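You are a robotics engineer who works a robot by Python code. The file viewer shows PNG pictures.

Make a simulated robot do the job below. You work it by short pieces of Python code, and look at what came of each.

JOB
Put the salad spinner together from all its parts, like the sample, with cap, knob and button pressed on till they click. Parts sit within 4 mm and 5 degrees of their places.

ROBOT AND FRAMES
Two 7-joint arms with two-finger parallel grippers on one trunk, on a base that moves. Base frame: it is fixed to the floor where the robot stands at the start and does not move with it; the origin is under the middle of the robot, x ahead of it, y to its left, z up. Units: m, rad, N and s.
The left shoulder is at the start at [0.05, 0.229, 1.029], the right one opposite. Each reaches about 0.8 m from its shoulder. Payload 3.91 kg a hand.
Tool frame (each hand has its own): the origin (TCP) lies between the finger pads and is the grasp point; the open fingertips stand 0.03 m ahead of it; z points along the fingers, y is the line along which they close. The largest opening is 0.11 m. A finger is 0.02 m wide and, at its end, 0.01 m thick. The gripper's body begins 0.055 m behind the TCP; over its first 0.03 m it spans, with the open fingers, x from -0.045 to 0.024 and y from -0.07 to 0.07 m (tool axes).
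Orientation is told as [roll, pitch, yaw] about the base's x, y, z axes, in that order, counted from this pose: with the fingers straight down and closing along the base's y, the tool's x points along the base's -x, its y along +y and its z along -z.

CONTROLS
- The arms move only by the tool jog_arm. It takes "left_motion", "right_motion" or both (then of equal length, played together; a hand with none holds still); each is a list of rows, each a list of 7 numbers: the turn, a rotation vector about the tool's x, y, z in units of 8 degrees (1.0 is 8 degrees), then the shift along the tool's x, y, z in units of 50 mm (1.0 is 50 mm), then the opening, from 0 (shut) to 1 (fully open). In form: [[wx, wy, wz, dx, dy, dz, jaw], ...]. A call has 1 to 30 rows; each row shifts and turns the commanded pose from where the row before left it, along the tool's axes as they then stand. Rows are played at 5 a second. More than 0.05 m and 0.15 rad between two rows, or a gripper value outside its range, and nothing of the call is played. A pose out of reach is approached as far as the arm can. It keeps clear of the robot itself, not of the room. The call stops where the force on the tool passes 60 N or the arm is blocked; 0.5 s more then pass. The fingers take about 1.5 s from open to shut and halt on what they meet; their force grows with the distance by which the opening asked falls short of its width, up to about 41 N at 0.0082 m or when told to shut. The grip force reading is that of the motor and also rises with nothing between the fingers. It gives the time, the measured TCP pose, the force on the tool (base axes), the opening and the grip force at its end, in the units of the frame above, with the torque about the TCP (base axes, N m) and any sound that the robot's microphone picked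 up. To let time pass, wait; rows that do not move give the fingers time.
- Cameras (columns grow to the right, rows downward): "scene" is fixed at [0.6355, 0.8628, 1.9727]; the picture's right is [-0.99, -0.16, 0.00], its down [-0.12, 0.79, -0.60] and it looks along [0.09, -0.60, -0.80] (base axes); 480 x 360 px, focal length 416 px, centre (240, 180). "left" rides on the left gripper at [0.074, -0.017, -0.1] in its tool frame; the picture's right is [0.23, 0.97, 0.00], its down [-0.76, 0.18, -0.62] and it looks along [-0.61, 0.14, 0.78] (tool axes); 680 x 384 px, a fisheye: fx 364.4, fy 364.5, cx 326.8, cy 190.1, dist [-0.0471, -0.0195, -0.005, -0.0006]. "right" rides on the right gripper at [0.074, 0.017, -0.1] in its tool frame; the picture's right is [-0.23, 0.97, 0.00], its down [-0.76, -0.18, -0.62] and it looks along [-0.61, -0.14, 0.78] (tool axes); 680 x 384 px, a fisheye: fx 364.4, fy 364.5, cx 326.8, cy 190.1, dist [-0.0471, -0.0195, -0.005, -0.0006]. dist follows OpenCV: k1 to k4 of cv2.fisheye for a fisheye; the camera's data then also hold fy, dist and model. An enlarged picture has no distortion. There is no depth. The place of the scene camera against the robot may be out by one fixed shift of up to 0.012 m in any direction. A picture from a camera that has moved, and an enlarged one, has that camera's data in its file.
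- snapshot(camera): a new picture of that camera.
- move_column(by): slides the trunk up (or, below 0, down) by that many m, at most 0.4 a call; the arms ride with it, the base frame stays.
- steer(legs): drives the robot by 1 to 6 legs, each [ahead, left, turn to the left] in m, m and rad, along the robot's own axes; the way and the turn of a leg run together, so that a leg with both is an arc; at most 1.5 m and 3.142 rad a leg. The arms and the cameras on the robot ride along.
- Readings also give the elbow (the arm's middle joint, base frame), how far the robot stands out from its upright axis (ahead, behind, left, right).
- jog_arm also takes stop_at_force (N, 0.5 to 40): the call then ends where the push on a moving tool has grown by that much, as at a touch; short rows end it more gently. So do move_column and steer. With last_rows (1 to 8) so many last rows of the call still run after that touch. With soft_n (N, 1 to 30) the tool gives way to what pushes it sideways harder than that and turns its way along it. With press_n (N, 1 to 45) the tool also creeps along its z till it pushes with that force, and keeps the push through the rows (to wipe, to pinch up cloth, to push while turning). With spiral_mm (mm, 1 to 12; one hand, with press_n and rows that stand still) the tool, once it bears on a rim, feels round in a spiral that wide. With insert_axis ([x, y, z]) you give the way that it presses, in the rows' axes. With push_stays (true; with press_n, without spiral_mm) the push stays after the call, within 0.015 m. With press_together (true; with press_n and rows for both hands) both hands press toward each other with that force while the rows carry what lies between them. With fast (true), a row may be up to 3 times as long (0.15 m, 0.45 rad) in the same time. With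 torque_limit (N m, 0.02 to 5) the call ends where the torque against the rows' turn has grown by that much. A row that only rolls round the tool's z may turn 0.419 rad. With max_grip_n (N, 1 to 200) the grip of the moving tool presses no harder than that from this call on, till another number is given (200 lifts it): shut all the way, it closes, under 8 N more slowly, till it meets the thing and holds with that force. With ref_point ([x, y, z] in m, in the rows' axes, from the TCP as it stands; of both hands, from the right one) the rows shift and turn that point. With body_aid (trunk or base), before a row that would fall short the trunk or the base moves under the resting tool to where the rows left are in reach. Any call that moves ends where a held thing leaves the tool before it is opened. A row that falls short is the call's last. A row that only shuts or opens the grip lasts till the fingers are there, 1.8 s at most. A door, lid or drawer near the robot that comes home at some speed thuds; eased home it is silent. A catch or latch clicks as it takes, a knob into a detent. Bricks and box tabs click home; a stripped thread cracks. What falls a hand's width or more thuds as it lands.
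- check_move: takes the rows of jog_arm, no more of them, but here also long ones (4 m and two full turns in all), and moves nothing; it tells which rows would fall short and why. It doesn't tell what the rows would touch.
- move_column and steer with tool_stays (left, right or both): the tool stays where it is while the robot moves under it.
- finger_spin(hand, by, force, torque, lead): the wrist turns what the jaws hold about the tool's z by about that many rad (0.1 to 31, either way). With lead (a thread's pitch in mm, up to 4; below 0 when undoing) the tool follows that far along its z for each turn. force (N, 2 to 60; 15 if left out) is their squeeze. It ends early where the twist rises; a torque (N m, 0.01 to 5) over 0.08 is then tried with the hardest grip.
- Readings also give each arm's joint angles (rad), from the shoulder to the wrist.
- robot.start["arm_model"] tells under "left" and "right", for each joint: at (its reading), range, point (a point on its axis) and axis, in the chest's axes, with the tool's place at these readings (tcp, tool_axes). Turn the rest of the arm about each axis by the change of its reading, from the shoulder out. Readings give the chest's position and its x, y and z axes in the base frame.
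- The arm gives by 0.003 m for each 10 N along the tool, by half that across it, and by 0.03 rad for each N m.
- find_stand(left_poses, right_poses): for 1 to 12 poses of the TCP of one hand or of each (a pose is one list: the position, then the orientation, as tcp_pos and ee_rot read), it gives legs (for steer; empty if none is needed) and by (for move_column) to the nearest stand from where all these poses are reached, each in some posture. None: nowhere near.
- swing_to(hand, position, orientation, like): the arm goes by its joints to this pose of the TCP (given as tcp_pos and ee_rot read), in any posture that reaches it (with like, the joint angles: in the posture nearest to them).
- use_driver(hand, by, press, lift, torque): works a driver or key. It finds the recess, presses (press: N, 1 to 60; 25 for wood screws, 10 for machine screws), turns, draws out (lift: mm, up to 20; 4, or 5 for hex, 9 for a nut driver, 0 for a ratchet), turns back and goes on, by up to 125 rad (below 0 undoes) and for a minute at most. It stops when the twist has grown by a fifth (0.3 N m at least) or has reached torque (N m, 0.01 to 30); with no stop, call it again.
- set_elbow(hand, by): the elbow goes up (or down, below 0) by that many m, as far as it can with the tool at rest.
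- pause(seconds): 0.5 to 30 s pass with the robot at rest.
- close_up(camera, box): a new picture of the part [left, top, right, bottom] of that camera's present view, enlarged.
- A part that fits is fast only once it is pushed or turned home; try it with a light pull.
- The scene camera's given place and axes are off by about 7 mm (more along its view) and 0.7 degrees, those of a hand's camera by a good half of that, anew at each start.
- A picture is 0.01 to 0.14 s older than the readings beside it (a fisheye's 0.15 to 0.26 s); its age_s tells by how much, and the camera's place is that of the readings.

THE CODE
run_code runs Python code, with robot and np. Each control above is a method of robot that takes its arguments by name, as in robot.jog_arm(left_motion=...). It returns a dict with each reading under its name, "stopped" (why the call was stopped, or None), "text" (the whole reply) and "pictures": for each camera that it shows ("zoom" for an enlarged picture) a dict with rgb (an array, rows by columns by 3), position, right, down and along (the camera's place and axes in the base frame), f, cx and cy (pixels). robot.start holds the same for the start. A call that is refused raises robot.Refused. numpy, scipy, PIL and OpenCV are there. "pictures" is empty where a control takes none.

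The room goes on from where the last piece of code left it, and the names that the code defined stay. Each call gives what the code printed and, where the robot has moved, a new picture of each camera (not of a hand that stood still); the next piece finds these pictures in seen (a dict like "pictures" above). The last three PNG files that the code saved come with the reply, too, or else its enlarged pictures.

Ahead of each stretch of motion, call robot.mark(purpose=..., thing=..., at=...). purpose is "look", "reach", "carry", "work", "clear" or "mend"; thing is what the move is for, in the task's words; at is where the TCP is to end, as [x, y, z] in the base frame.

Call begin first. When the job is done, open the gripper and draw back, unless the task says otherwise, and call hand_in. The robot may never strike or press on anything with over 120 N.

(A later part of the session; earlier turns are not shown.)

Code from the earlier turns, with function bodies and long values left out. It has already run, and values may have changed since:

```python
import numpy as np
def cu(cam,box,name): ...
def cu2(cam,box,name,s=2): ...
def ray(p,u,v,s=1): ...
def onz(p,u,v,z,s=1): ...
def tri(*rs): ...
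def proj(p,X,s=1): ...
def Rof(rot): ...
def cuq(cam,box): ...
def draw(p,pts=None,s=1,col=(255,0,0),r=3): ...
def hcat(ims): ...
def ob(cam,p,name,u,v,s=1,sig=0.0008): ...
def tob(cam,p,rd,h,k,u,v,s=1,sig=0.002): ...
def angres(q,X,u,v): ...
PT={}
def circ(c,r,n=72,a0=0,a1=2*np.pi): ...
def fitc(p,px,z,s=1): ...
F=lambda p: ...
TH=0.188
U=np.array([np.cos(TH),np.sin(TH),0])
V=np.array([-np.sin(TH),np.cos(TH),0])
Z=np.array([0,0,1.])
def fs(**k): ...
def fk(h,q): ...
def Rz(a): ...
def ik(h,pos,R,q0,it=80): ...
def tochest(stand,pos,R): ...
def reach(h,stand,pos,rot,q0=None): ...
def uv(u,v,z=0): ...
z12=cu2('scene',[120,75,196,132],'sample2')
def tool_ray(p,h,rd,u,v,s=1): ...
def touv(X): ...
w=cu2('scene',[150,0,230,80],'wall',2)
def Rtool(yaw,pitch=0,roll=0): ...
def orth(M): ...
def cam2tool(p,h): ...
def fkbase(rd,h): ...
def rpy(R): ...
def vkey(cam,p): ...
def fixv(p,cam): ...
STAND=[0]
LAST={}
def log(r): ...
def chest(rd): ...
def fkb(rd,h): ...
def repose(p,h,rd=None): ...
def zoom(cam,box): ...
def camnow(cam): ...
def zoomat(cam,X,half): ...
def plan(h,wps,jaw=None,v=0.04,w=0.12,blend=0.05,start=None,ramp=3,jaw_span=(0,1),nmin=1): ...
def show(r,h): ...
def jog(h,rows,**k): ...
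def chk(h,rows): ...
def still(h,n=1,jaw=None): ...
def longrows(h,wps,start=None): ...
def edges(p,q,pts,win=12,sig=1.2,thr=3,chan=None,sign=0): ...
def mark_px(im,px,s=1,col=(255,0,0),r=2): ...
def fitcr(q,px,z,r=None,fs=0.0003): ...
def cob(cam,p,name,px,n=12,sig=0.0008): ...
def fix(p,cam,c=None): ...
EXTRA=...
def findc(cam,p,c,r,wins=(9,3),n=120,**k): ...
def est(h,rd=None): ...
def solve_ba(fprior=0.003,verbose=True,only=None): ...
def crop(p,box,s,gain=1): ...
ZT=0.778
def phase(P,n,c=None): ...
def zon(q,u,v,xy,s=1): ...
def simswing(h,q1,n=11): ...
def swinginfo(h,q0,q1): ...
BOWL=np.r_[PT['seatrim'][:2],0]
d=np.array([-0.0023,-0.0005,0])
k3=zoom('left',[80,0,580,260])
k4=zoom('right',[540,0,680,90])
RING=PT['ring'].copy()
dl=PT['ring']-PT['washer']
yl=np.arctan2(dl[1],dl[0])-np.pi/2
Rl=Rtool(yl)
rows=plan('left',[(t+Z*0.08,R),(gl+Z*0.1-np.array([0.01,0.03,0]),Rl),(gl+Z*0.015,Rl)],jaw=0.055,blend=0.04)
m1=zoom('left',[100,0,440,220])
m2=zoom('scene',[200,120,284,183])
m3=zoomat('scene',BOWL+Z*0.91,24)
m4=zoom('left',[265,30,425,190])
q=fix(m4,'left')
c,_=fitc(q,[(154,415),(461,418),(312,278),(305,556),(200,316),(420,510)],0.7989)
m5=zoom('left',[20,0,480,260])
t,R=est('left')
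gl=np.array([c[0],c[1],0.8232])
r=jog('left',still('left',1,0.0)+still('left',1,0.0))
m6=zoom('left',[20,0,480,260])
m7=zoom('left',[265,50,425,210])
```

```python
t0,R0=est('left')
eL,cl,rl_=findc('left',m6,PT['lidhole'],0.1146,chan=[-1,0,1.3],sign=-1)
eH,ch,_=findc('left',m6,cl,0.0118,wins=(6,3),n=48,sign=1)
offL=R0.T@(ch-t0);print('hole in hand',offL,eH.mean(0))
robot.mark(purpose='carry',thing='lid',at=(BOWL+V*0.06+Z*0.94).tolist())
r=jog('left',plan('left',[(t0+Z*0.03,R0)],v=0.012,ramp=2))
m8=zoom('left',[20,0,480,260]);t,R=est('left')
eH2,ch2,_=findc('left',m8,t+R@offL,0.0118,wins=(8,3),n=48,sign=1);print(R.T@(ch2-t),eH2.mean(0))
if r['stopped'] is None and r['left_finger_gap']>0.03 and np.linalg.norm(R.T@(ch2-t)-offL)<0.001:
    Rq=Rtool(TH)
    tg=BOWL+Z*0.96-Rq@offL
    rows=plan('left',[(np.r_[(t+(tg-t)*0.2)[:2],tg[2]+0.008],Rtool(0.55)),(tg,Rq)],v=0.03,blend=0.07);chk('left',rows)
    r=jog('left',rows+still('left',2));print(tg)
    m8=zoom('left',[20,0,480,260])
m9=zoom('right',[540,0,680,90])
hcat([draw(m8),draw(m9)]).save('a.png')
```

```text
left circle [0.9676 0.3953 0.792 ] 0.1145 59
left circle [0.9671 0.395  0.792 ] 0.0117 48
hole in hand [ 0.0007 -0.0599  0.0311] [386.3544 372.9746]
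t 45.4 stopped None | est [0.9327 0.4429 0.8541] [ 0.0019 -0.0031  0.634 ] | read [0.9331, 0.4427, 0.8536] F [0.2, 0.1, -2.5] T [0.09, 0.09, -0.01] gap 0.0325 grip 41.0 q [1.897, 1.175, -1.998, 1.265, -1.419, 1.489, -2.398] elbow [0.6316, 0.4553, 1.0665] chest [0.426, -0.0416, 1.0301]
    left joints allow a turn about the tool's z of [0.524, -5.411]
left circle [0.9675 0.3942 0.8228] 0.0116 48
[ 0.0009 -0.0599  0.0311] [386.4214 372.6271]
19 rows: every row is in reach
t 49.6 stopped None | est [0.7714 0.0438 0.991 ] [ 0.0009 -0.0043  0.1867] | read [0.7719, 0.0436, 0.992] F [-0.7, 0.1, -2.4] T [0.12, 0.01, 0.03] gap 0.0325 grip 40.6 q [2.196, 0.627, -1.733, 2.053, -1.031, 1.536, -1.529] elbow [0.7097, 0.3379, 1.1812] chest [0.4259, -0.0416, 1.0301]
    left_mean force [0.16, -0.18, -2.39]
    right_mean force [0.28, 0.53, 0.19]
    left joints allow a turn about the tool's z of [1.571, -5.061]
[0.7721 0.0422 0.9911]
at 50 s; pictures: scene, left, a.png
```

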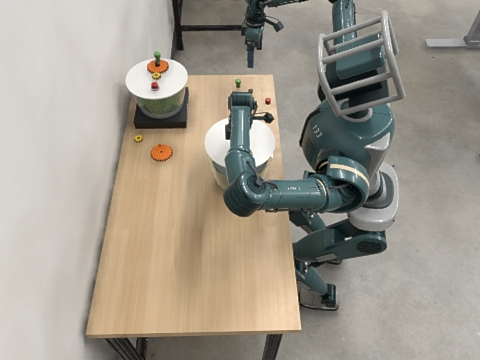

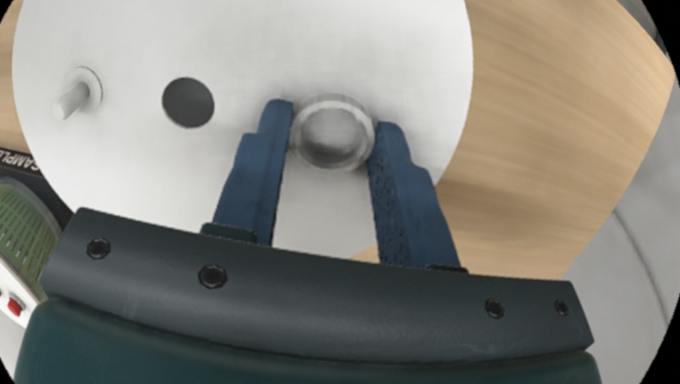

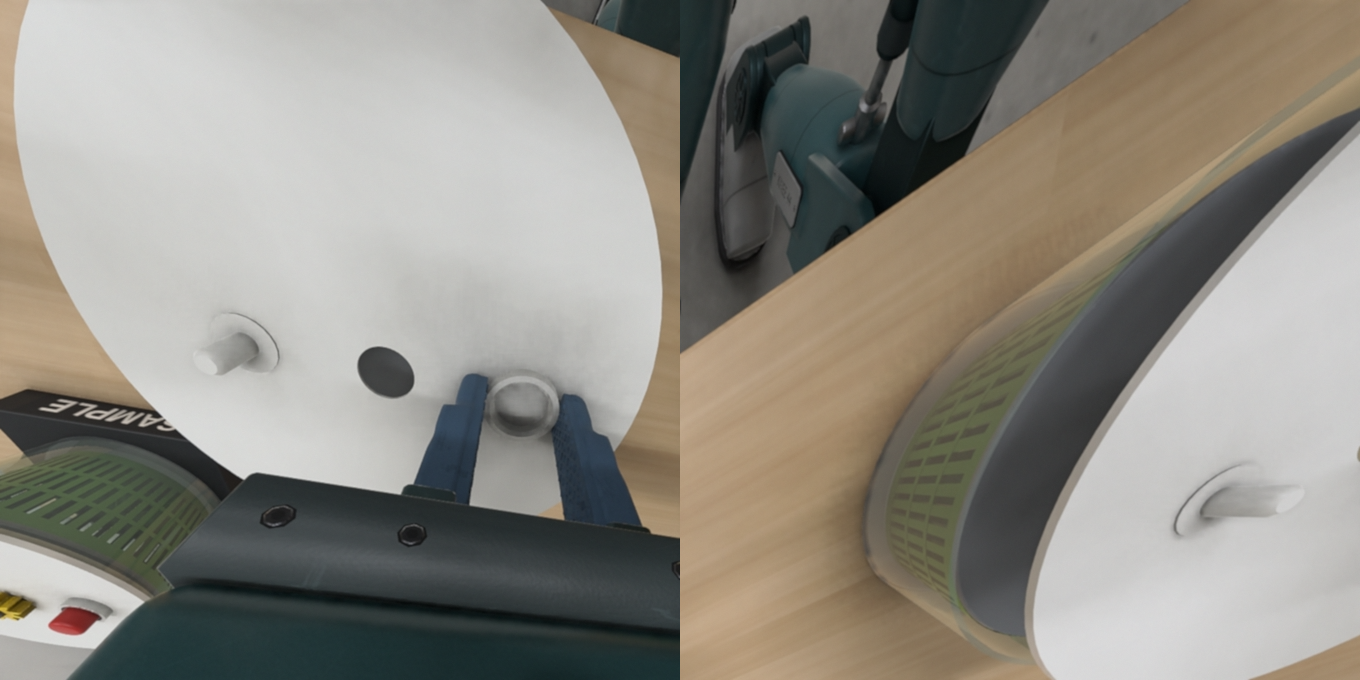

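```python
t,R=est('left')
tg=BOWL+Z*0.926-R@offL+np.array([0,0.0005,0])
r=jog('left',plan('left',[(tg,R)],v=0.01,ramp=2)+still('left',2));print(tg)
t,R=est('left')
n1=zoomat('left',t+R@offL,40);n2=zoom('right',[560,0,680,70]);n3=zoom('scene',[200,114,284,177])
eH,ch,_=findc('left',n1,t+R@offL,0.0118,wins=(15,5),n=48,sign=1,thr=1)
hcat([mark_px(draw(fix(n1,'left'),[BOWL+Z*0.9255]),eH),draw(n2)]).save('a.png')
```

```text
t 51.1 stopped None | est [0.7706 0.0428 0.9573] [ 0.0011 -0.0037  0.1872] | read [0.7701, 0.0427, 0.9577] F [0.2, 0.4, -1.9] T [0.13, 0.01, -0.01] gap 0.0325 grip 40.6 q [2.136, 0.628, -1.768, 2.103, -1.108, 1.475, -1.496] elbow [0.7161, 0.3397, 1.1686] chest [0.4259, -0.0417, 1.0301]
    left_mean force [-0.03, -0.29, -2.27]
    right_mean force [0.02, 0.37, -0.24]
    left joints allow a turn about the tool's z of [1.571, -5.061]
[0.772  0.0426 0.9572]
left circle [ 0.7814 -0.0163  0.9261] 0.012 48
at 51 s; pictures: scene, left, a.png
```

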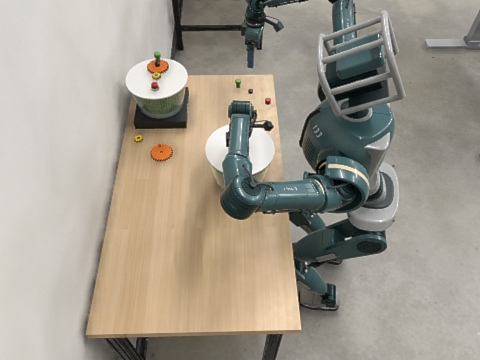

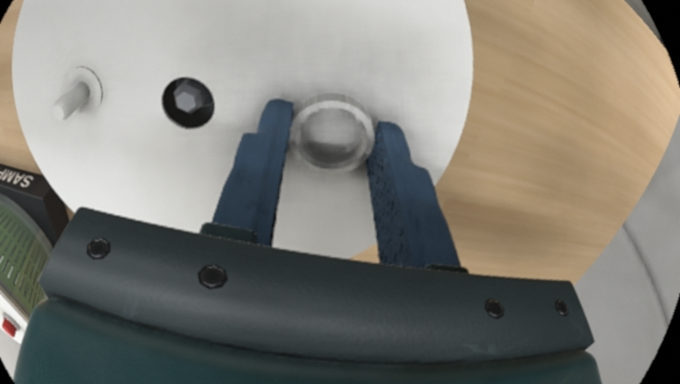

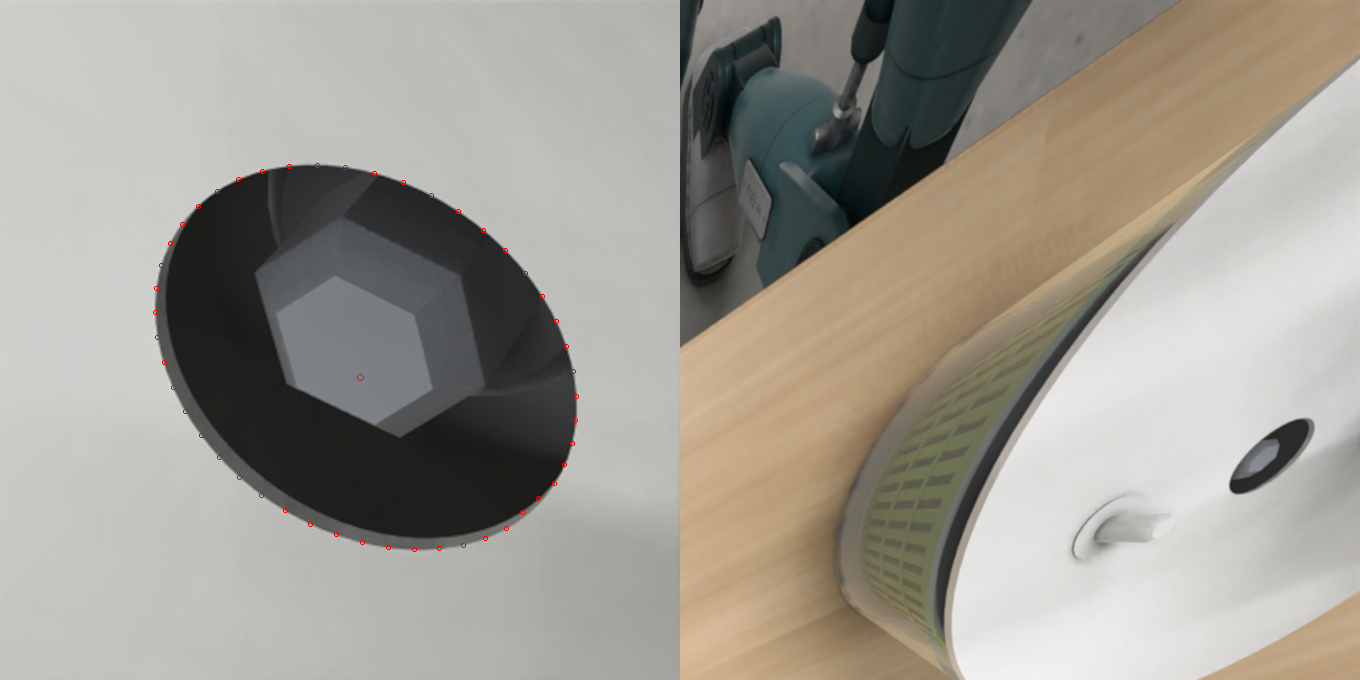

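```python
hv=np.array([(335,276),(414,314),(432,388),(374,423),(296,386),(276,314)],float)
print(phase([onz(fix(n1,'left'),u,v,0.9255) for u,v in hv],6))
t,R=est('left')
d=np.array([0.0004,-0.0006,0])
r=jog('left',plan('left',[(t+d-Z*0.003,R),(t+d-Z*0.022,R)],v=0.003,ramp=1,blend=0.001),stop_at_force=5)
r=log(robot.pause(seconds=0.5));show(r,'left')
t,R=est('left');print('lid top',t+R@offL)
n1=zoomat('left',t+R@offL,40);n2=zoom('right',[560,0,680,70])
hcat([draw(n1),draw(n2)]).save('a.png')
```

```text
(23.1, 0.0046, array([ 0.781 , -0.0174,  0.9255]))
t 53.3 stopped stopped in row 8 (left hand): the force on the tool changed by as much as was asked; the commanded pose now lies on the row's line, as far along as the tool got | est [0.7717 0.0421 0.9396] [-0.0018 -0.0047  0.187 ] | read [0.7721, 0.0424, 0.9392] F [1.1, -1.2, -1.6] T [0.03, 0.03, -0.01] gap 0.0325 grip 40.9 q [2.117, 0.625, -1.803, 2.124, -1.147, 1.431, -1.485] elbow [0.7216, 0.3391, 1.1622] chest [0.4258, -0.0417, 1.0305]
    left joints allow a turn about the tool's z of [1.571, -5.061]
    stopped in row 8 (left hand) the force on the tool changed by as much as was asked; the commanded pose now lies on the row's line, as far along as the tool got
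t 53.8 stopped None | est [0.7717 0.0424 0.9396] [-0.0004 -0.0048  0.1871] | read [0.7721, 0.0424, 0.9392] F [1.1, 0.1, -1.8] T [0.06, -0.01, 0.0] gap 0.0325 grip 41.3 q [2.117, 0.625, -1.803, 2.124, -1.147, 1.433, -1.485] elbow [0.7216, 0.3391, 1.1622] chest [0.4261, -0.0424, 1.0304]
    left_mean force [0.38, -0.05, -1.61]
    right_mean force [0.06, 0.0, 0.48]
lid top [ 0.7823 -0.0166  0.9085]
at 54 s; pictures: scene, left, a.png
```

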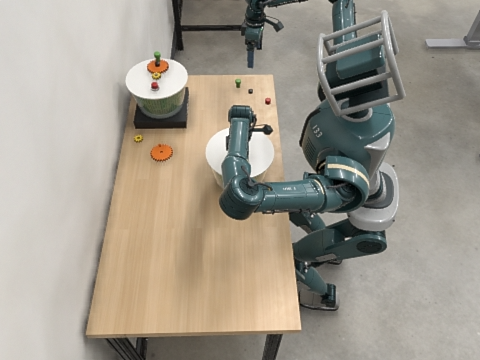

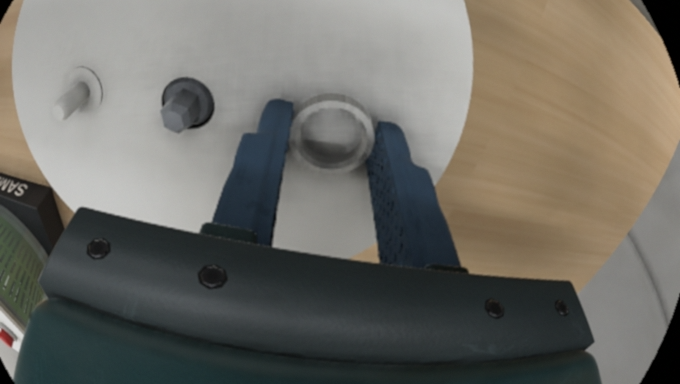

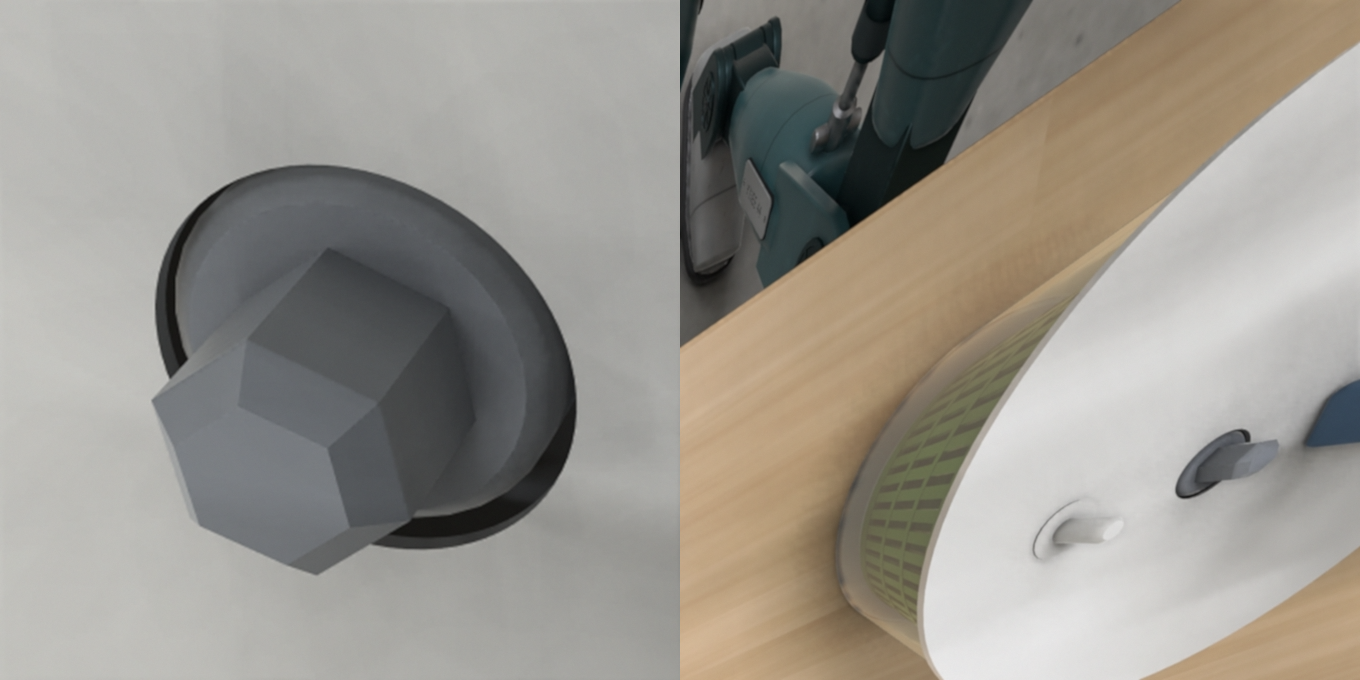

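```python
hv=np.array([(238,405),(328,447),(350,527),(288,565),(200,524),(175,446)],float)
print(phase([onz(fix(n1,'left'),u,v,0.9255) for u,v in hv],6))
c,_=fitc(F(z12),[(71,60),(856,20),(430,300),(150,215),(780,178)],0.9085+0.04,2);SAM=np.array([c[0],c[1],0.9485]);print('sample',SAM,c[2],'wall u',touv(onz(F(w),302,533,0.09,2))[0],touv(PT['B'])[0])
def box(x,y,z): return np.array([[a,b,c] for a in np.linspace(*x,4) for b in np.linspace(*y,8) for c in np.linspace(*z,6)])
GP=np.r_[box((-.024,.024),(-.07,.07),(-.115,-.055)),box((-.045,-.02),(-.03,.03),(-.115,-.06)),box((.05,.11),(0,.04),(-.13,-.08)),np.concatenate([circ([0,0,z],0.045,16) for z in(-.11,-.15,-.19,-.23)])]
PIN=np.r_[PT['pinion'][:2],ZT]
def pinpose(yaw,th):
    R=Rtool(yaw,-th);fw=Rz(yaw)@[1,0,0];corner=PIN-fw*0.0075+Z*0.0015
    return corner-R@np.array([0.01,0,0.03]),R
def clear(t,R):
    P=t+GP@R.T;rr=np.hypot(*(P-SAM)[:,:2].T)-0.115;dz=P[:,2]-SAM[2]
    return round(float(np.where(dz>0,np.hypot(np.maximum(rr,0),dz),rr-0.2*dz).min()),3),round(float(1.222-(P@U).max()),3)
for y_ in(3.3,-32.7,-68.7):
    for th in(0,10,15,20,25,30): print(y_,th,clear(*pinpose(np.radians(y_),np.radians(th))))
QN=[2.0,0.6,-1.8,1.5,-1.2,1.45,-1.8]
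for su,sv,sa in[(0.43,-0.11,0.25),(0.43,-0.14,0.3),(0.42,-0.14,0.38)]:
    sd=[*uv(su,sv)[:2],TH+sa,1.03];print('stand',np.array(sd))
    for n,p,R in[('pinion',*pinpose(np.radians(-32.7),np.radians(22))),('pinion2',*pinpose(np.radians(-68.7),np.radians(15))),('pin place',BOWL+Z*0.945-np.array([0.01,0,0]),Rtool(-0.12,-0.38)),('pin place2',BOWL+Z*0.945,Rtool(-0.75,-0.26)),('gear',PT['gear']+Z*0.02,Rtool(0.3)),('axle',BOWL-V*0.055+Z*0.96,Rtool(0.2)),('crank',BOWL-V*0.083+Z*0.98,Rtool(0.2)),('socket',BOWL+V*0.06+Z*0.95,Rtool(0.2)),('button',PT['button']+Z*0.02,Rtool(-0.3)),('cap',PT['cap']+Z*0.02,Rtool(-0.3)),('knob',PT['knob']+Z*0.02,Rtool(-0.3))]:
        print('  ',n,*reach('right',sd,p,R,QN))
```

```text
(23.1, 0.0046, array([ 0.7814, -0.0169,  0.9255]))
sample [ 1.1385 -0.2861  0.9485] 0.11441534942846718 wall u 1.2216818066745294 1.2057778652178894
3.3 0 (-0.008, 0.026)
3.3 10 (-0.014, 0.042)
3.3 15 (-0.014, 0.051)
3.3 20 (-0.014, 0.059)
3.3 25 (-0.014, 0.068)
3.3 30 (-0.015, 0.078)
-32.7 0 (-0.009, 0.009)
-32.7 10 (-0.002, 0.02)
-32.7 15 (0.005, 0.026)
-32.7 20 (0.012, 0.032)
-32.7 25 (0.016, 0.038)
-32.7 30 (0.021, 0.043)
-68.7 0 (0.008, 0.003)
-68.7 10 (0.028, 0.006)
-68.7 15 (0.038, 0.007)
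-68.7 20 (0.045, 0.009)
-68.7 25 (0.053, 0.01)
-68.7 30 (0.06, 0.012)
stand [ 0.443  -0.0277  0.438   1.03  ]
   pinion [ 1.5834  0.6669 -1.7619  0.9986 -1.845   1.344  -1.7378] 0.0 0.66 [ 0.8918 -0.2651  1.0294]
   pinion2 [ 1.5551  0.42   -1.7603  0.4729 -1.663   1.5016 -1.4365] 0.0 0.44 [ 0.8949 -0.1887  1.0216]
   pin place [ 2.2868  0.5753 -1.8209  2.4175 -1.3336  1.5037 -0.8475] 0.0 0.1 [ 0.8379 -0.2639  1.2039]
   pin place2 [ 2.2639  0.5673 -1.877   2.2543 -1.1591  1.5386 -0.4135] 0.0 0.26 [ 0.842  -0.2599  1.1989]
   gear [ 1.6216  0.7485 -1.7604  1.2364 -1.484   1.4368 -2.525 ] 0.0 0.48 [ 0.8864 -0.29    1.0384]
   axle [ 2.2019  0.9701 -1.7691  2.3247 -1.0917  1.5743 -1.5838] 0.0 0.19 [ 0.8312 -0.3689  1.1397]
   crank [ 2.2696  1.0692 -1.7627  2.3229 -1.0399  1.6572 -1.6591] 0.0 0.19 [ 0.8142 -0.3964  1.134 ]
   socket [ 2.129   0.542  -1.7576  2.113  -1.1037  1.4311 -1.4111] 0.0 0.4 [ 0.8596 -0.2434  1.1728]
   button [ 1.0638  2.5347 -1.5547  2.4623 -1.5184  1.0753 -2.4858] 0.0 0.03 [ 0.4749 -0.479   1.1484]
   cap [ 1.1571  2.2964 -1.5178  2.1381 -1.4747  1.207  -2.5722] 0.0 0.27 [ 0.5315 -0.5098  1.1076]
   knob [ 1.1918  2.1435 -1.4209  1.9016 -1.432   1.3441 -2.6458] 0.0 0.36 [ 0.5741 -0.5187  1.0888]
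stand [ 0.4486 -0.0572  0.488   1.03  ]
   pinion [ 1.5939  0.6995 -1.7751  1.0596 -1.8488  1.3655 -1.6625] 0.0 0.64 [ 0.9073 -0.2819  1.0317]
   pinion2 [ 1.5758  0.4912 -1.7919  0.6074 -1.6433  1.511  -1.3267] 0.0 0.5 [ 0.9102 -0.2175  1.027 ]
   pin place [ 2.2882  0.5071 -1.8236  2.3733 -1.3111  1.4978 -0.7846] 0.0 0.14 [ 0.8523 -0.2534  1.2106]
   pin place2 [ 2.2587  0.5138 -1.8744  2.2161 -1.1383  1.5309 -0.3556] 0.0 0.3 [ 0.8577 -0.2529  1.2027]
   gear [ 1.6282  0.7697 -1.7674  1.2804 -1.4856  1.4328 -2.4528] 0.0 0.55 [ 0.9032 -0.3034  1.0396]
   axle [ 2.198   0.9176 -1.7618  2.3187 -1.0835  1.5508 -1.4942] 0.0 0.19 [ 0.8578 -0.3644  1.1466]
   crank [ 2.265   1.0189 -1.7523  2.3258 -1.027   1.63   -1.5637] 0.0 0.19 [ 0.8428 -0.3944  1.1419]
   socket [ 2.1238  0.4973 -1.7575  2.075  -1.1022  1.4243 -1.3569] 0.0 0.44 [ 0.8749 -0.238   1.1748]
   button [ 0.9631  2.5656 -1.5667  2.5133 -1.5326  0.9663 -2.4146] 0.0132 0.0 [ 0.5065 -0.4958  1.1723]
   cap [ 1.1297  2.3747 -1.5336  2.2379 -1.4845  1.1632 -2.5022] 0.0 0.19 [ 0.5408 -0.5273  1.12  ]
   knob [ 1.1925  2.2277 -1.4421  2.0087 -1.4342  1.3178 -2.575 ] 0.0 0.34 [ 0.5792 -0.5387  1.0965]
stand [ 0.4388 -0.059   0.568   1.03  ]
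   pinion [ 1.5942  0.8211 -1.7682  1.1089 -1.8626  1.3708 -1.655 ] 0.0 0.64 [ 0.9091 -0.2838  1.0313]
   pinion2 [ 1.5876  0.6284 -1.8011  0.6941 -1.6455  1.5091 -1.2976] 0.0 0.5 [ 0.9147 -0.2244  1.0298]
   pin place [ 2.3002  0.601  -1.8506  2.4123 -1.3122  1.5294 -0.765 ] 0.0 0.1 [ 0.8605 -0.2507  1.2035]
   pin place2 [ 2.2687  0.6136 -1.8986  2.2565 -1.1473  1.561  -0.331 ] 0.0 0.26 [ 0.866  -0.2514  1.1949]
   gear [ 1.6278  0.8893 -1.7608  1.3233 -1.4996  1.4386 -2.4476] 0.0 0.55 [ 0.9043 -0.3045  1.0382]
   axle [ 2.2102  1.0276 -1.7668  2.3518 -1.0906  1.5984 -1.4754] 0.0 0.16 [ 0.8631 -0.3627  1.1325]
   crank [ 2.2789  1.1278 -1.7517  2.3553 -1.0326  1.6863 -1.542 ] 0.0 0.16 [ 0.8487 -0.3914  1.1252]
   socket [ 2.1297  0.5992 -1.7734  2.1171 -1.114   1.4474 -1.3318] 0.0 0.4 [ 0.8821 -0.236   1.1682]
   button [ 0.6693  2.5656 -1.6068  2.5133 -1.4096  0.6632 -2.5181] 0.0405 0.0 [ 0.5732 -0.4651  1.2249]
   cap [ 1.0867  2.469  -1.5765  2.2181 -1.4442  1.0984 -2.556 ] 0.0 0.1 [ 0.5447 -0.5107  1.1369]
   knob [ 1.2202  2.322  -1.4954  1.9901 -1.4243  1.3083 -2.6158] 0.0 0.24 [ 0.5777 -0.5269  1.0991]
at 54 s; pictures: none, as the robot has not moved
```

```python
t,R=est('left')
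park=np.array([0.80,0.17,1.02]);Rpk=Rtool(-0.05-0.65)
robot.mark(purpose='clear',thing='lid',at=park.tolist())
r=jog('left',still('left',1,0.05))
rows=plan('left',[(t+Z*0.05,R),(park,Rpk)],jaw=0.06,blend=0.025,v=0.03);chk('left',rows)
r=jog('left',rows)
o1=zoom('scene',[200,114,284,177]);o2=zoomat('scene',BOWL+Z*0.915,32);o3=zoom('right',[560,0,680,70])
c,C=chest(LAST);hd=np.arctan2(C[1,0],C[0,0])
goal=uv(0.425,-0.105);gh=TH+0.2;da=gh-hd
dl=Rz(-(hd+da/2))@(goal-np.r_[c[:2],0]);print(goal,dl,da)
gpin,Rpin=pinpose(np.radians(-32.7),np.radians(25))
robot.mark(purpose='reach',thing='small gear',at=gpin.tolist())
STAND[0]=2
r=log(robot.steer(legs=[[float(dl[0]),float(dl[1]),float(da)]]));print(r['text'])
hcat([draw(o1,None,2),draw(o2,None,2)]).save('a.png')
```

```text
t 54.6 stopped None | est [0.7716 0.0421 0.9395] [ 0.0001 -0.005   0.186 ] | read [0.7722, 0.0423, 0.9392] F [-0.1, 0.0, 0.5] T [-0.02, -0.01, 0.0] gap 0.0503 grip 0.0 q [2.117, 0.623, -1.803, 2.124, -1.147, 1.433, -1.485] elbow [0.7216, 0.3391, 1.1622] chest [0.426, -0.0424, 1.0304]
    left_mean force [0.1, 0.19, -0.41]
    right_mean force [-0.07, -0.27, -0.02]
    left joints allow a turn about the tool's z of [1.571, -5.061]
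11 rows: every row is in reach
t 57.3 stopped None | est [0.801  0.1702 1.0194] [-0.0086  0.0001 -0.7047] | read [0.801, 0.1707, 1.0196] F [0.1, 0.1, -0.7] T [-0.01, 0.02, 0.02] gap 0.059 grip 0.1 q [2.128, 0.988, -1.62, 2.002, -1.101, 1.812, -2.728] elbow [0.6603, 0.4223, 1.1308] chest [0.4244, -0.0427, 1.0311]
    left joints allow a turn about the tool's z of [0.349, -5.934]
[ 0.4371 -0.0237  0.    ] [0.0142 0.0161 0.    ] 0.43912193469905825
t: 59.0
left_tcp_pos: [0.685, 0.3262, 1.0197]
left_ee_rot: [-0.007, -0.001, -0.262]
left_wrist_force: [-0.9, -0.2, 1.1]
left_torque: [0.02, -0.01, -0.02]
left_finger_gap: 0.059
left_grip_force: 0.1
left_joint angles: [2.129, 0.988, -1.62, 2.004, -1.101, 1.81, -2.726]
left_elbow: [0.4492, 0.4956, 1.129]
right_tcp_pos: [0.8989, -0.153, 1.0642]
right_ee_rot: [0.002, 0.001, 0.39]
right_wrist_force: [0.3, -0.7, 0.4]
right_torque: [0.02, 0.02, -0.01]
right_finger_gap: 0.1099
right_grip_force: 0.1
right_joint angles: [-0.262, 2.309, 0.599, 1.833, -0.826, 1.585, -2.55]
right_elbow: [0.7216, -0.3936, 1.2358]
trunk travel left (down, up): [-0.251, 0.252]
robot x, y, heading: [0.4368, -0.0276, 0.393]
stands out: [0.426, 0.295, 0.538, 0.526]
chest position: [0.4368, -0.0247, 1.0297]
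chest axes: [[0.9246, 0.3811, 0.0001], [-0.3811, 0.9246, 0.0003], [0.0, -0.0003, 1.0]]
at 59 s; pictures: scene, right, left, a.png
```

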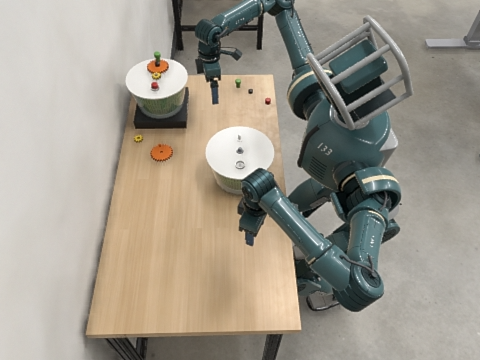

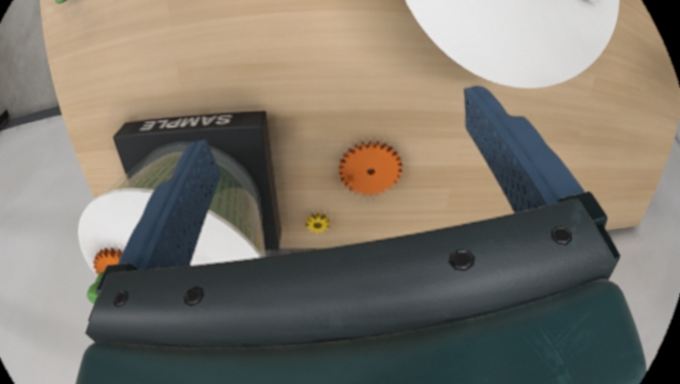

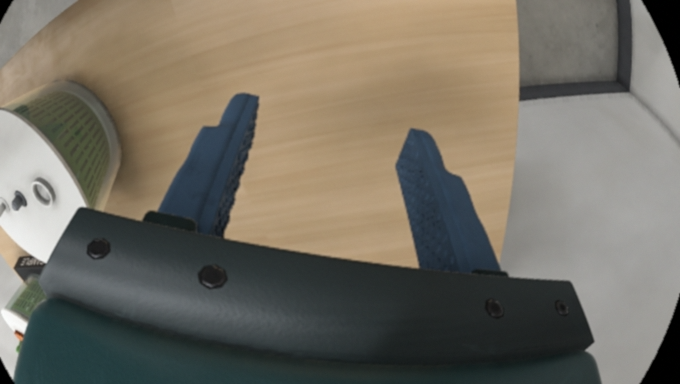

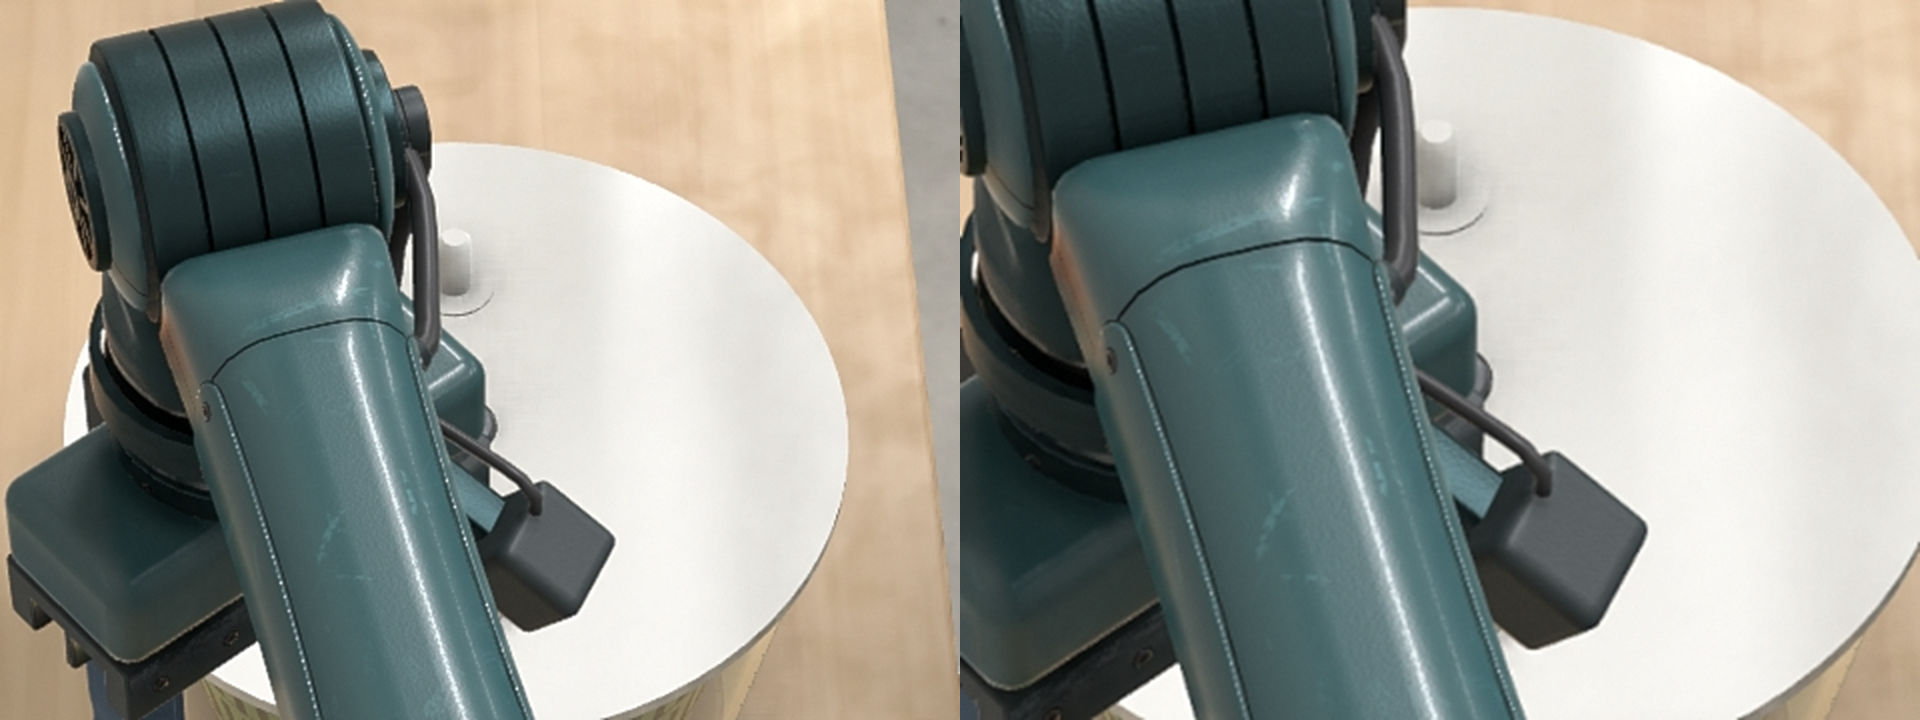

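```python
r=log(robot.pause(seconds=0.5))
p1=zoom('left',[0,160,70,230]);p2=zoom('right',[530,0,620,40]);p3=zoomat('scene',BOWL+Z*0.915,30);p4=zoomat('right',PT['gear'],40);p5=zoomat('right',PT['pinion'],25);p6=zoom('scene',[198,120,282,183]);p7=zoom('right',[400,0,630,90])
hcat([draw(p1),draw(p2)]).save('a.png');hcat([draw(fix(p4,'right'),[PT['gear'],PT['crank']]),draw(fix(p5,'right'),[PT['pinion']])]).save('b.png');hcat([draw(p3,None,2),draw(p7)]).save('c.png')
```

```text
at 60 s; pictures: scene, a.png, b.png, c.png
```

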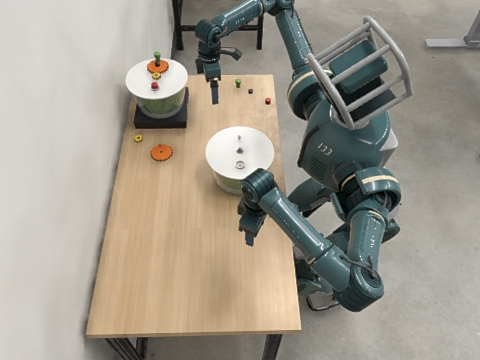

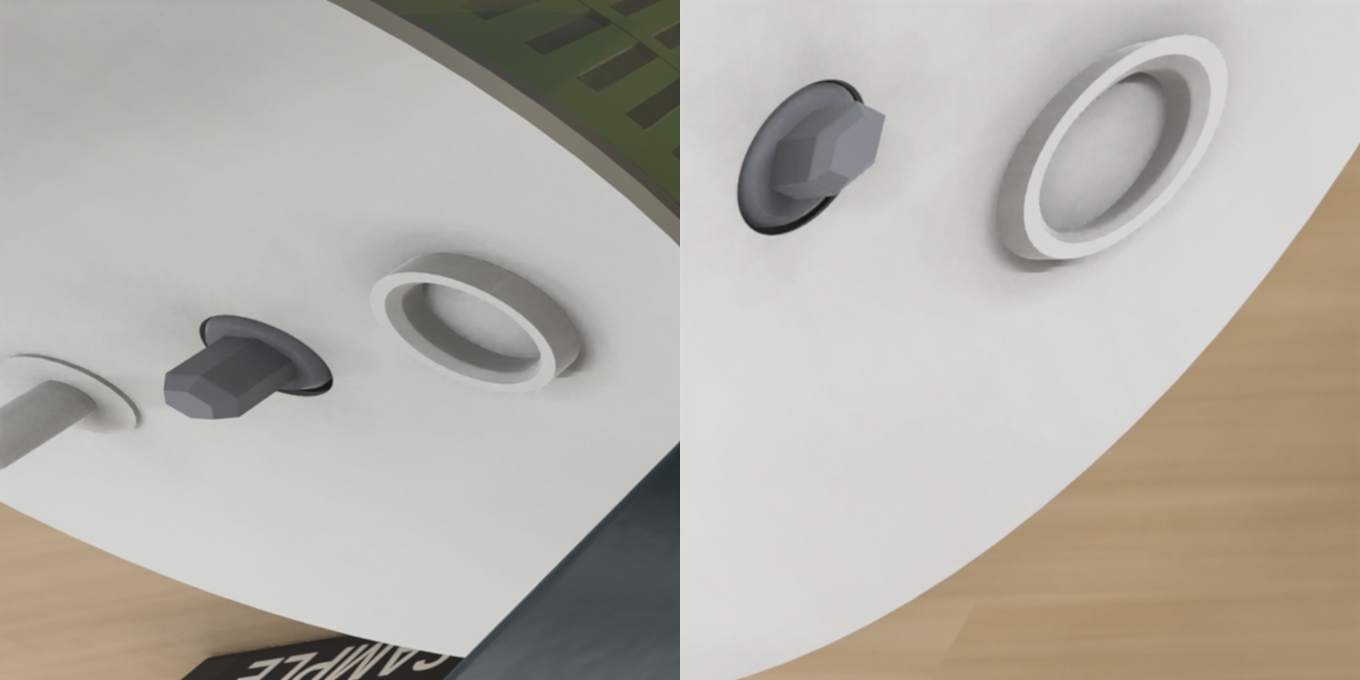

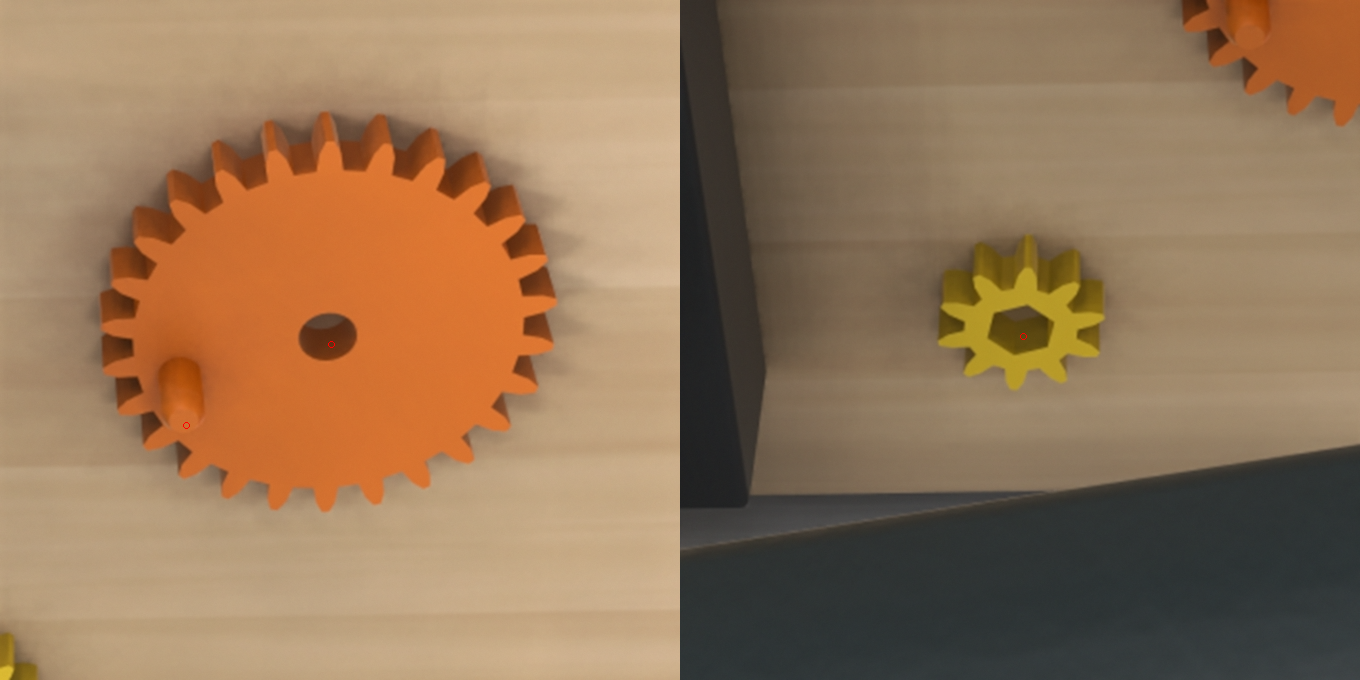

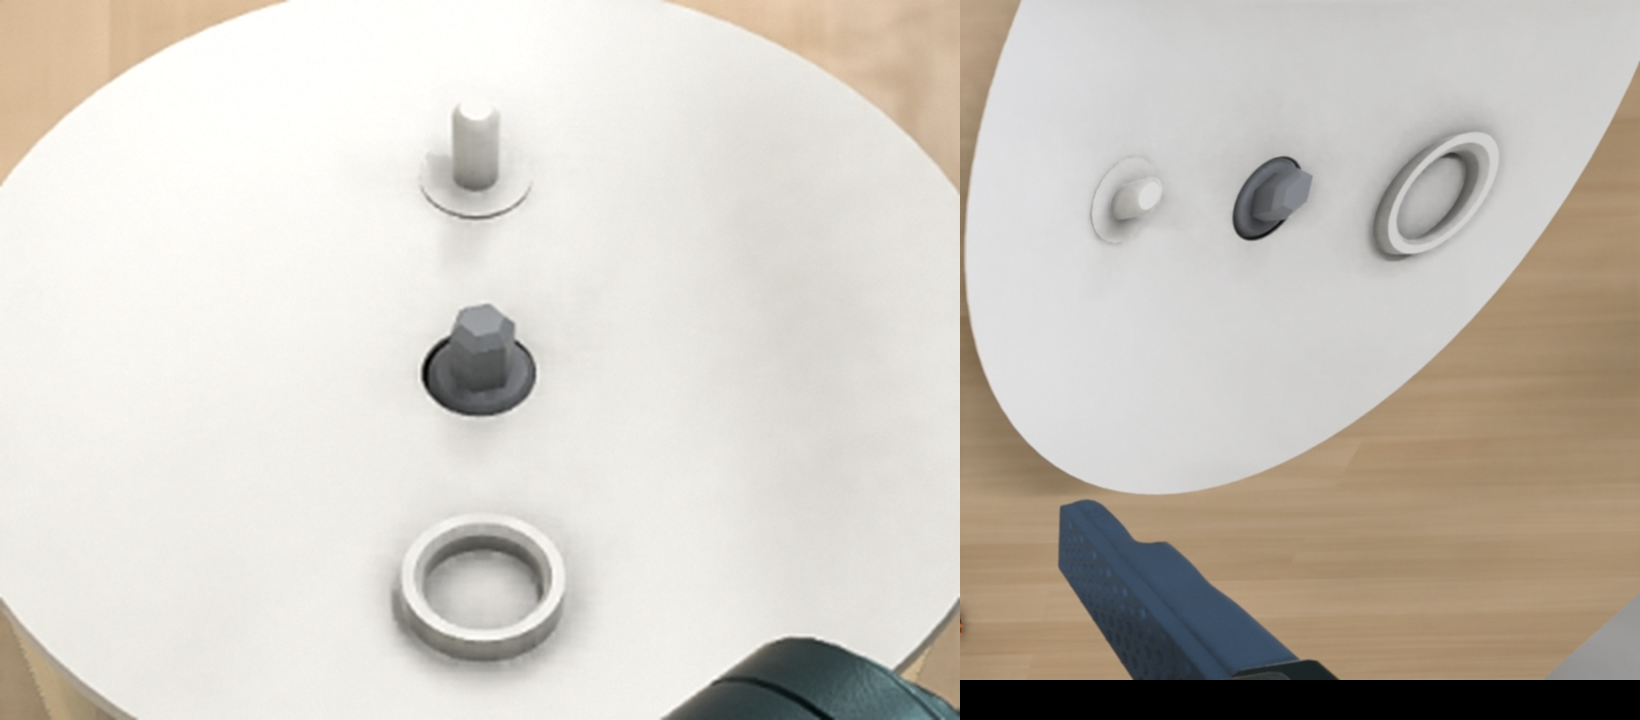

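```python
ob('left',p1,'shaft2',189,405);ob('right',p2,'shaft2',176,149);ob('scene',p3,'shaft2',483,319,2)
ob('left',p1,'ring2',460.5,332.5,sig=0.0015);ob('right',p2,'ring2',442,149,sig=0.0015);ob('scene',p3,'ring2',483.5,579,2)
ob('right',p7,'axle2',189,192,sig=0.0012);ob('scene',p3,'axle2',476,111,2);ob('right',p7,'washer2',166,200,sig=0.0015);ob('scene',p3,'washer2',476,173,2)
ob('left',p1,'hole2',265,356,sig=0.0012);ob('right',p2,'hole2',120,158,sig=0.0012);ob('scene',p3,'hole2',479,372,2)
ph=np.array([(1026,305),(1053,320),(1048,345),(1016,355),(988,339),(993,314)],float)-[680,0]
ob('right',p4,'gear',328,336.5);ob('right',p4,'crank',183,420);ob('right',p5,'pinion',*ph.mean(0))
for k,v_ in(('shaft2',BOWL+Z*0.9255),('ring2',BOWL+V*0.06+Z*0.915),('axle2',BOWL-V*0.055+Z*0.93),('washer2',BOWL-V*0.055+Z*0.91),('hole2',BOWL+Z*0.9085)): PT[k]=v_
EXTRA.append(lambda P:list((P['axle2']-P['washer2'])[:2]/0.0003))
s=solve_ba(only=['A','shaft2','ring2','axle2','washer2','hole2','gear','crank','pinion','cap','knob','button'])
q=fixv(p5,'right');zp=PT['pinion'][2]
print('hex',phase([onz(q,u,v,zp) for u,v in ph],6),'teeth',phase([onz(q,u-680,v,zp) for u,v in[(1027,268),(1079,283),(1105,316),(1099,353),(1065,382),(1014,390),(965,376),(938,344),(942,305),(976,277)]],10))
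q=fixv(p4,'right');zg=PT['gear'][2];cg=onz(q,328,336.5,zg)
tips=np.array([onz(q,u,v,zg) for u,v in[(102,369),(118,413),(143,447),(180,476),(225,497),(273,510),(325,512),(378,504),(428,486),(472,461),(509,429),(537,391),(553,346),(556,301)]])
print(np.degrees(np.arctan2(*(tips-cg)[:,[1,0]].T)).round(1),phase(tips,28,cg))
dc=PT['crank']-PT['gear'];print('crank',np.degrees(np.arctan2(dc[1],dc[0])),np.hypot(*dc[:2]),'hole r',np.linalg.norm(onz(q,299,338,zg)-onz(q,357,335,zg))/2,'axle r',np.linalg.norm(onz(F(p3),452,140,0.92,2)-onz(F(p3),500,140,0.92,2))/2)
c,C=chest(LAST);stand=[c[0],c[1],np.arctan2(C[1,0],C[0,0]),c[2]]
PIN=np.r_[PT['pinion'][:2],PT['A'][2]];gpin,Rpin=pinpose(np.radians(-32.7),np.radians(25))
chk('right',plan('right',[(gpin-Rpin[:,2]*0.1,Rpin),(gpin,Rpin)]))
for b,Rb_ in((gpin-Rpin[:,2]*0.25,Rpin),(gpin-Rpin[:,2]*0.2,Rpin),(np.array([1.0,-0.08,1.05]),Rtool(-0.2,-0.3))):
    q1=reach('right',stand,b,Rb_,QN)[0];print(b,q1,swinginfo('right',np.array(LAST['right_joint angles']),q1))
```

```text
cost 32.75459332071528 g [-0.0003  0.0008  0.      0.0018] f [ 0.0003 -0.0001 -0.0001] [0.0028 0.0017 0.0025]
scene [-0.0066 -0.0007 -0.009  -0.0053  0.0153  0.0046] [0.0017 0.0019 0.001  0.0027 0.0024 0.0039]
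left [-0.0015 -0.002  -0.0001 -0.0027  0.0008  0.0056] [0.0013 0.0012 0.0012 0.0002 0.0005 0.0009]
right [ 0.0001  0.0041 -0.0042 -0.0032  0.0025 -0.0003] [0.0018 0.0017 0.0012 0.0003 0.0005 0.001 ]
A [0.5231 0.4909 0.7784] [0.0008 0.0009 0.0014] 
axle2 [ 0.7908 -0.0713  0.9288] [0.0005 0.0006 0.0014] 
button [ 0.7296 -0.4056  0.7968] [0.0017 0.0029 0.0027] 
cap [ 0.8077 -0.4541  0.7929] [0.0009 0.0011 0.002 ] 
crank [ 1.0956 -0.0912  0.8036] [0.0009 0.0006 0.0013] 
gear [ 1.0829 -0.0662  0.7899] [0.0008 0.0006 0.0013] 
hole2 [ 0.7817 -0.0176  0.9085] [0.0006 0.0006 0.0011] 
knob [ 0.8652 -0.481   0.8143] [0.0011 0.0013 0.0021] 
pinion [ 1.188  -0.1185  0.79  ] [0.0011 0.0007 0.0014] 
ring2 [0.7708 0.0414 0.9154] [0.0006 0.0007 0.0011] 
shaft2 [ 0.7815 -0.0176  0.9249] [0.0005 0.0006 0.0011] 
washer2 [ 0.791  -0.0712  0.9101] [0.0006 0.0006 0.0015] 
left [0.9731 0.0998 0.926 ] [ 0.0002 -0.0001 -0.0001  0.0001 -0.      0.0003]
left [0.6093 0.331  1.12  ] [-0.0001  0.0006 -0.0002  0.0002  0.0001  0.0002]
right [ 0.8246 -0.1669  1.1633] [-0.0007  0.0003  0.      0.0001  0.0002 -0.    ]
big [('left', 'pin', 1.8)]
hex (1.2, 0.0072, array([ 1.1879, -0.1185,  0.79  ])) teeth (4.4, 0.0175, array([ 1.188 , -0.1184,  0.79  ]))
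[-70.2 -55.5 -42.4 -28.5 -14.2  -0.5  13.4  27.5  41.6  55.2  68.7  82.3  96.7 110.6] (-6.1, 0.0414, array([ 1.0827, -0.0663,  0.7899]))
crank -63.12028705370833 0.028028038668172446 hole r 0.00526247020222069 axle r 0.005071298178892762
13 rows: right hand would fall short: row 10, 11, 12, 13 (row 10: joint 1, 2 at its end (1 is at the shoulder); short by 0.019 m and 0.035 rad; another posture of the arm reaches the last pose; with body_aid the robot looks for a place from which the rows are in reach)
[ 1.0897 -0.0554  1.0379] [ 2.1433  0.5097 -1.985   1.1876 -1.5116  1.6445 -1.6199] ('dip', np.float64(0.144), 'off', np.float64(0.214), 'minz', np.float64(0.894), 'len', np.float64(0.65))
[ 1.1075 -0.0668  0.9926] [ 2.0352  0.5581 -1.9441  1.2027 -1.6034  1.593  -1.6145] ('dip', np.float64(0.122), 'off', np.float64(0.221), 'minz', np.float64(0.871), 'len', np.float64(0.65))
[ 1.   -0.08  1.05] [ 2.2909  0.7711 -1.9341  1.6151 -1.3601  1.6497 -1.7968] ('dip', np.float64(0.09), 'off', np.float64(0.165), 'minz', np.float64(0.96), 'len', np.float64(0.49))
at 60 s; pictures: scene
```

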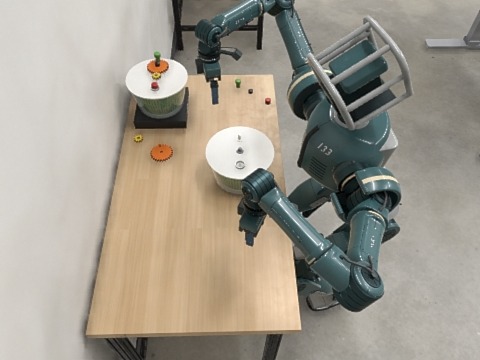

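```python
ZT=PT['A'][2]
gpin,Rpin=pinpose(np.radians(-32.2),np.radians(26))
b=np.array([1.0,-0.08,1.06]);Rb_=Rtool(-0.2,-0.3);q1=reach('right',stand,b,Rb_,QN)[0]
r=log(robot.swing_to(hand='right',position=b.tolist(),orientation=rpy(Rb_).tolist(),like=[float(x) for x in q1]));show(r,'right')
pre=gpin-Rpin[:,2]*0.035
print([clear(gpin-Rpin[:,2]*d,Rpin) for d in(0,0.035,0.08,0.13)])
rows=plan('right',[(gpin-Rpin[:,2]*0.15,Rpin),(pre,Rpin)],jaw=0.052,v=0.03,jaw_span=(0,0.6));chk('right',rows)
r=jog('right',rows+still('right',2,0.052));print(pre)
q1_=zoomat('right',PT['pinion'],60);q2_=zoom('scene',[110,70,210,160])
hcat([draw(fix(q1_,'right'),[PT['pinion']]),draw(q2_,None,2)]).save('a.png')
```

```text
t 64.9 stopped None | est [ 0.9992 -0.0792  1.0602] [-0.0006 -0.3023 -0.2001] | read [0.9986, -0.0791, 1.0605] F [0.0, 0.2, 0.3] T [0.02, 0.05, -0.02] gap 0.1099 grip 0.0 q [2.267, 0.768, -1.876, 1.592, -1.377, 1.693, -1.803] elbow [0.819, -0.3341, 1.1777] chest [0.4368, -0.0243, 1.0296]
[(0.016, 0.04), (0.019, 0.051), (0.024, 0.065), (0.056, 0.081)]
12 rows: every row is in reach
t 67.7 stopped None | est [ 1.1666 -0.1047  0.8406] [-0.0003 -0.4546 -0.5603] | read [1.1675, -0.1054, 0.8413] F [-0.8, 0.1, -0.2] T [0.01, 0.02, -0.01] gap 0.0512 grip 0.0 q [1.77, 0.562, -2.063, 1.042, -1.689, 1.262, -1.665] elbow [0.8758, -0.2543, 1.0772] chest [0.4367, -0.0243, 1.0297]
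    left_mean force [-0.09, -0.26, -0.62]
    right_mean force [0.56, -0.24, -0.1]
    right joints allow a turn about the tool's z of [4.712, -1.222]
[ 1.1652 -0.1041  0.8427]
at 68 s; pictures: scene, right, a.png
```

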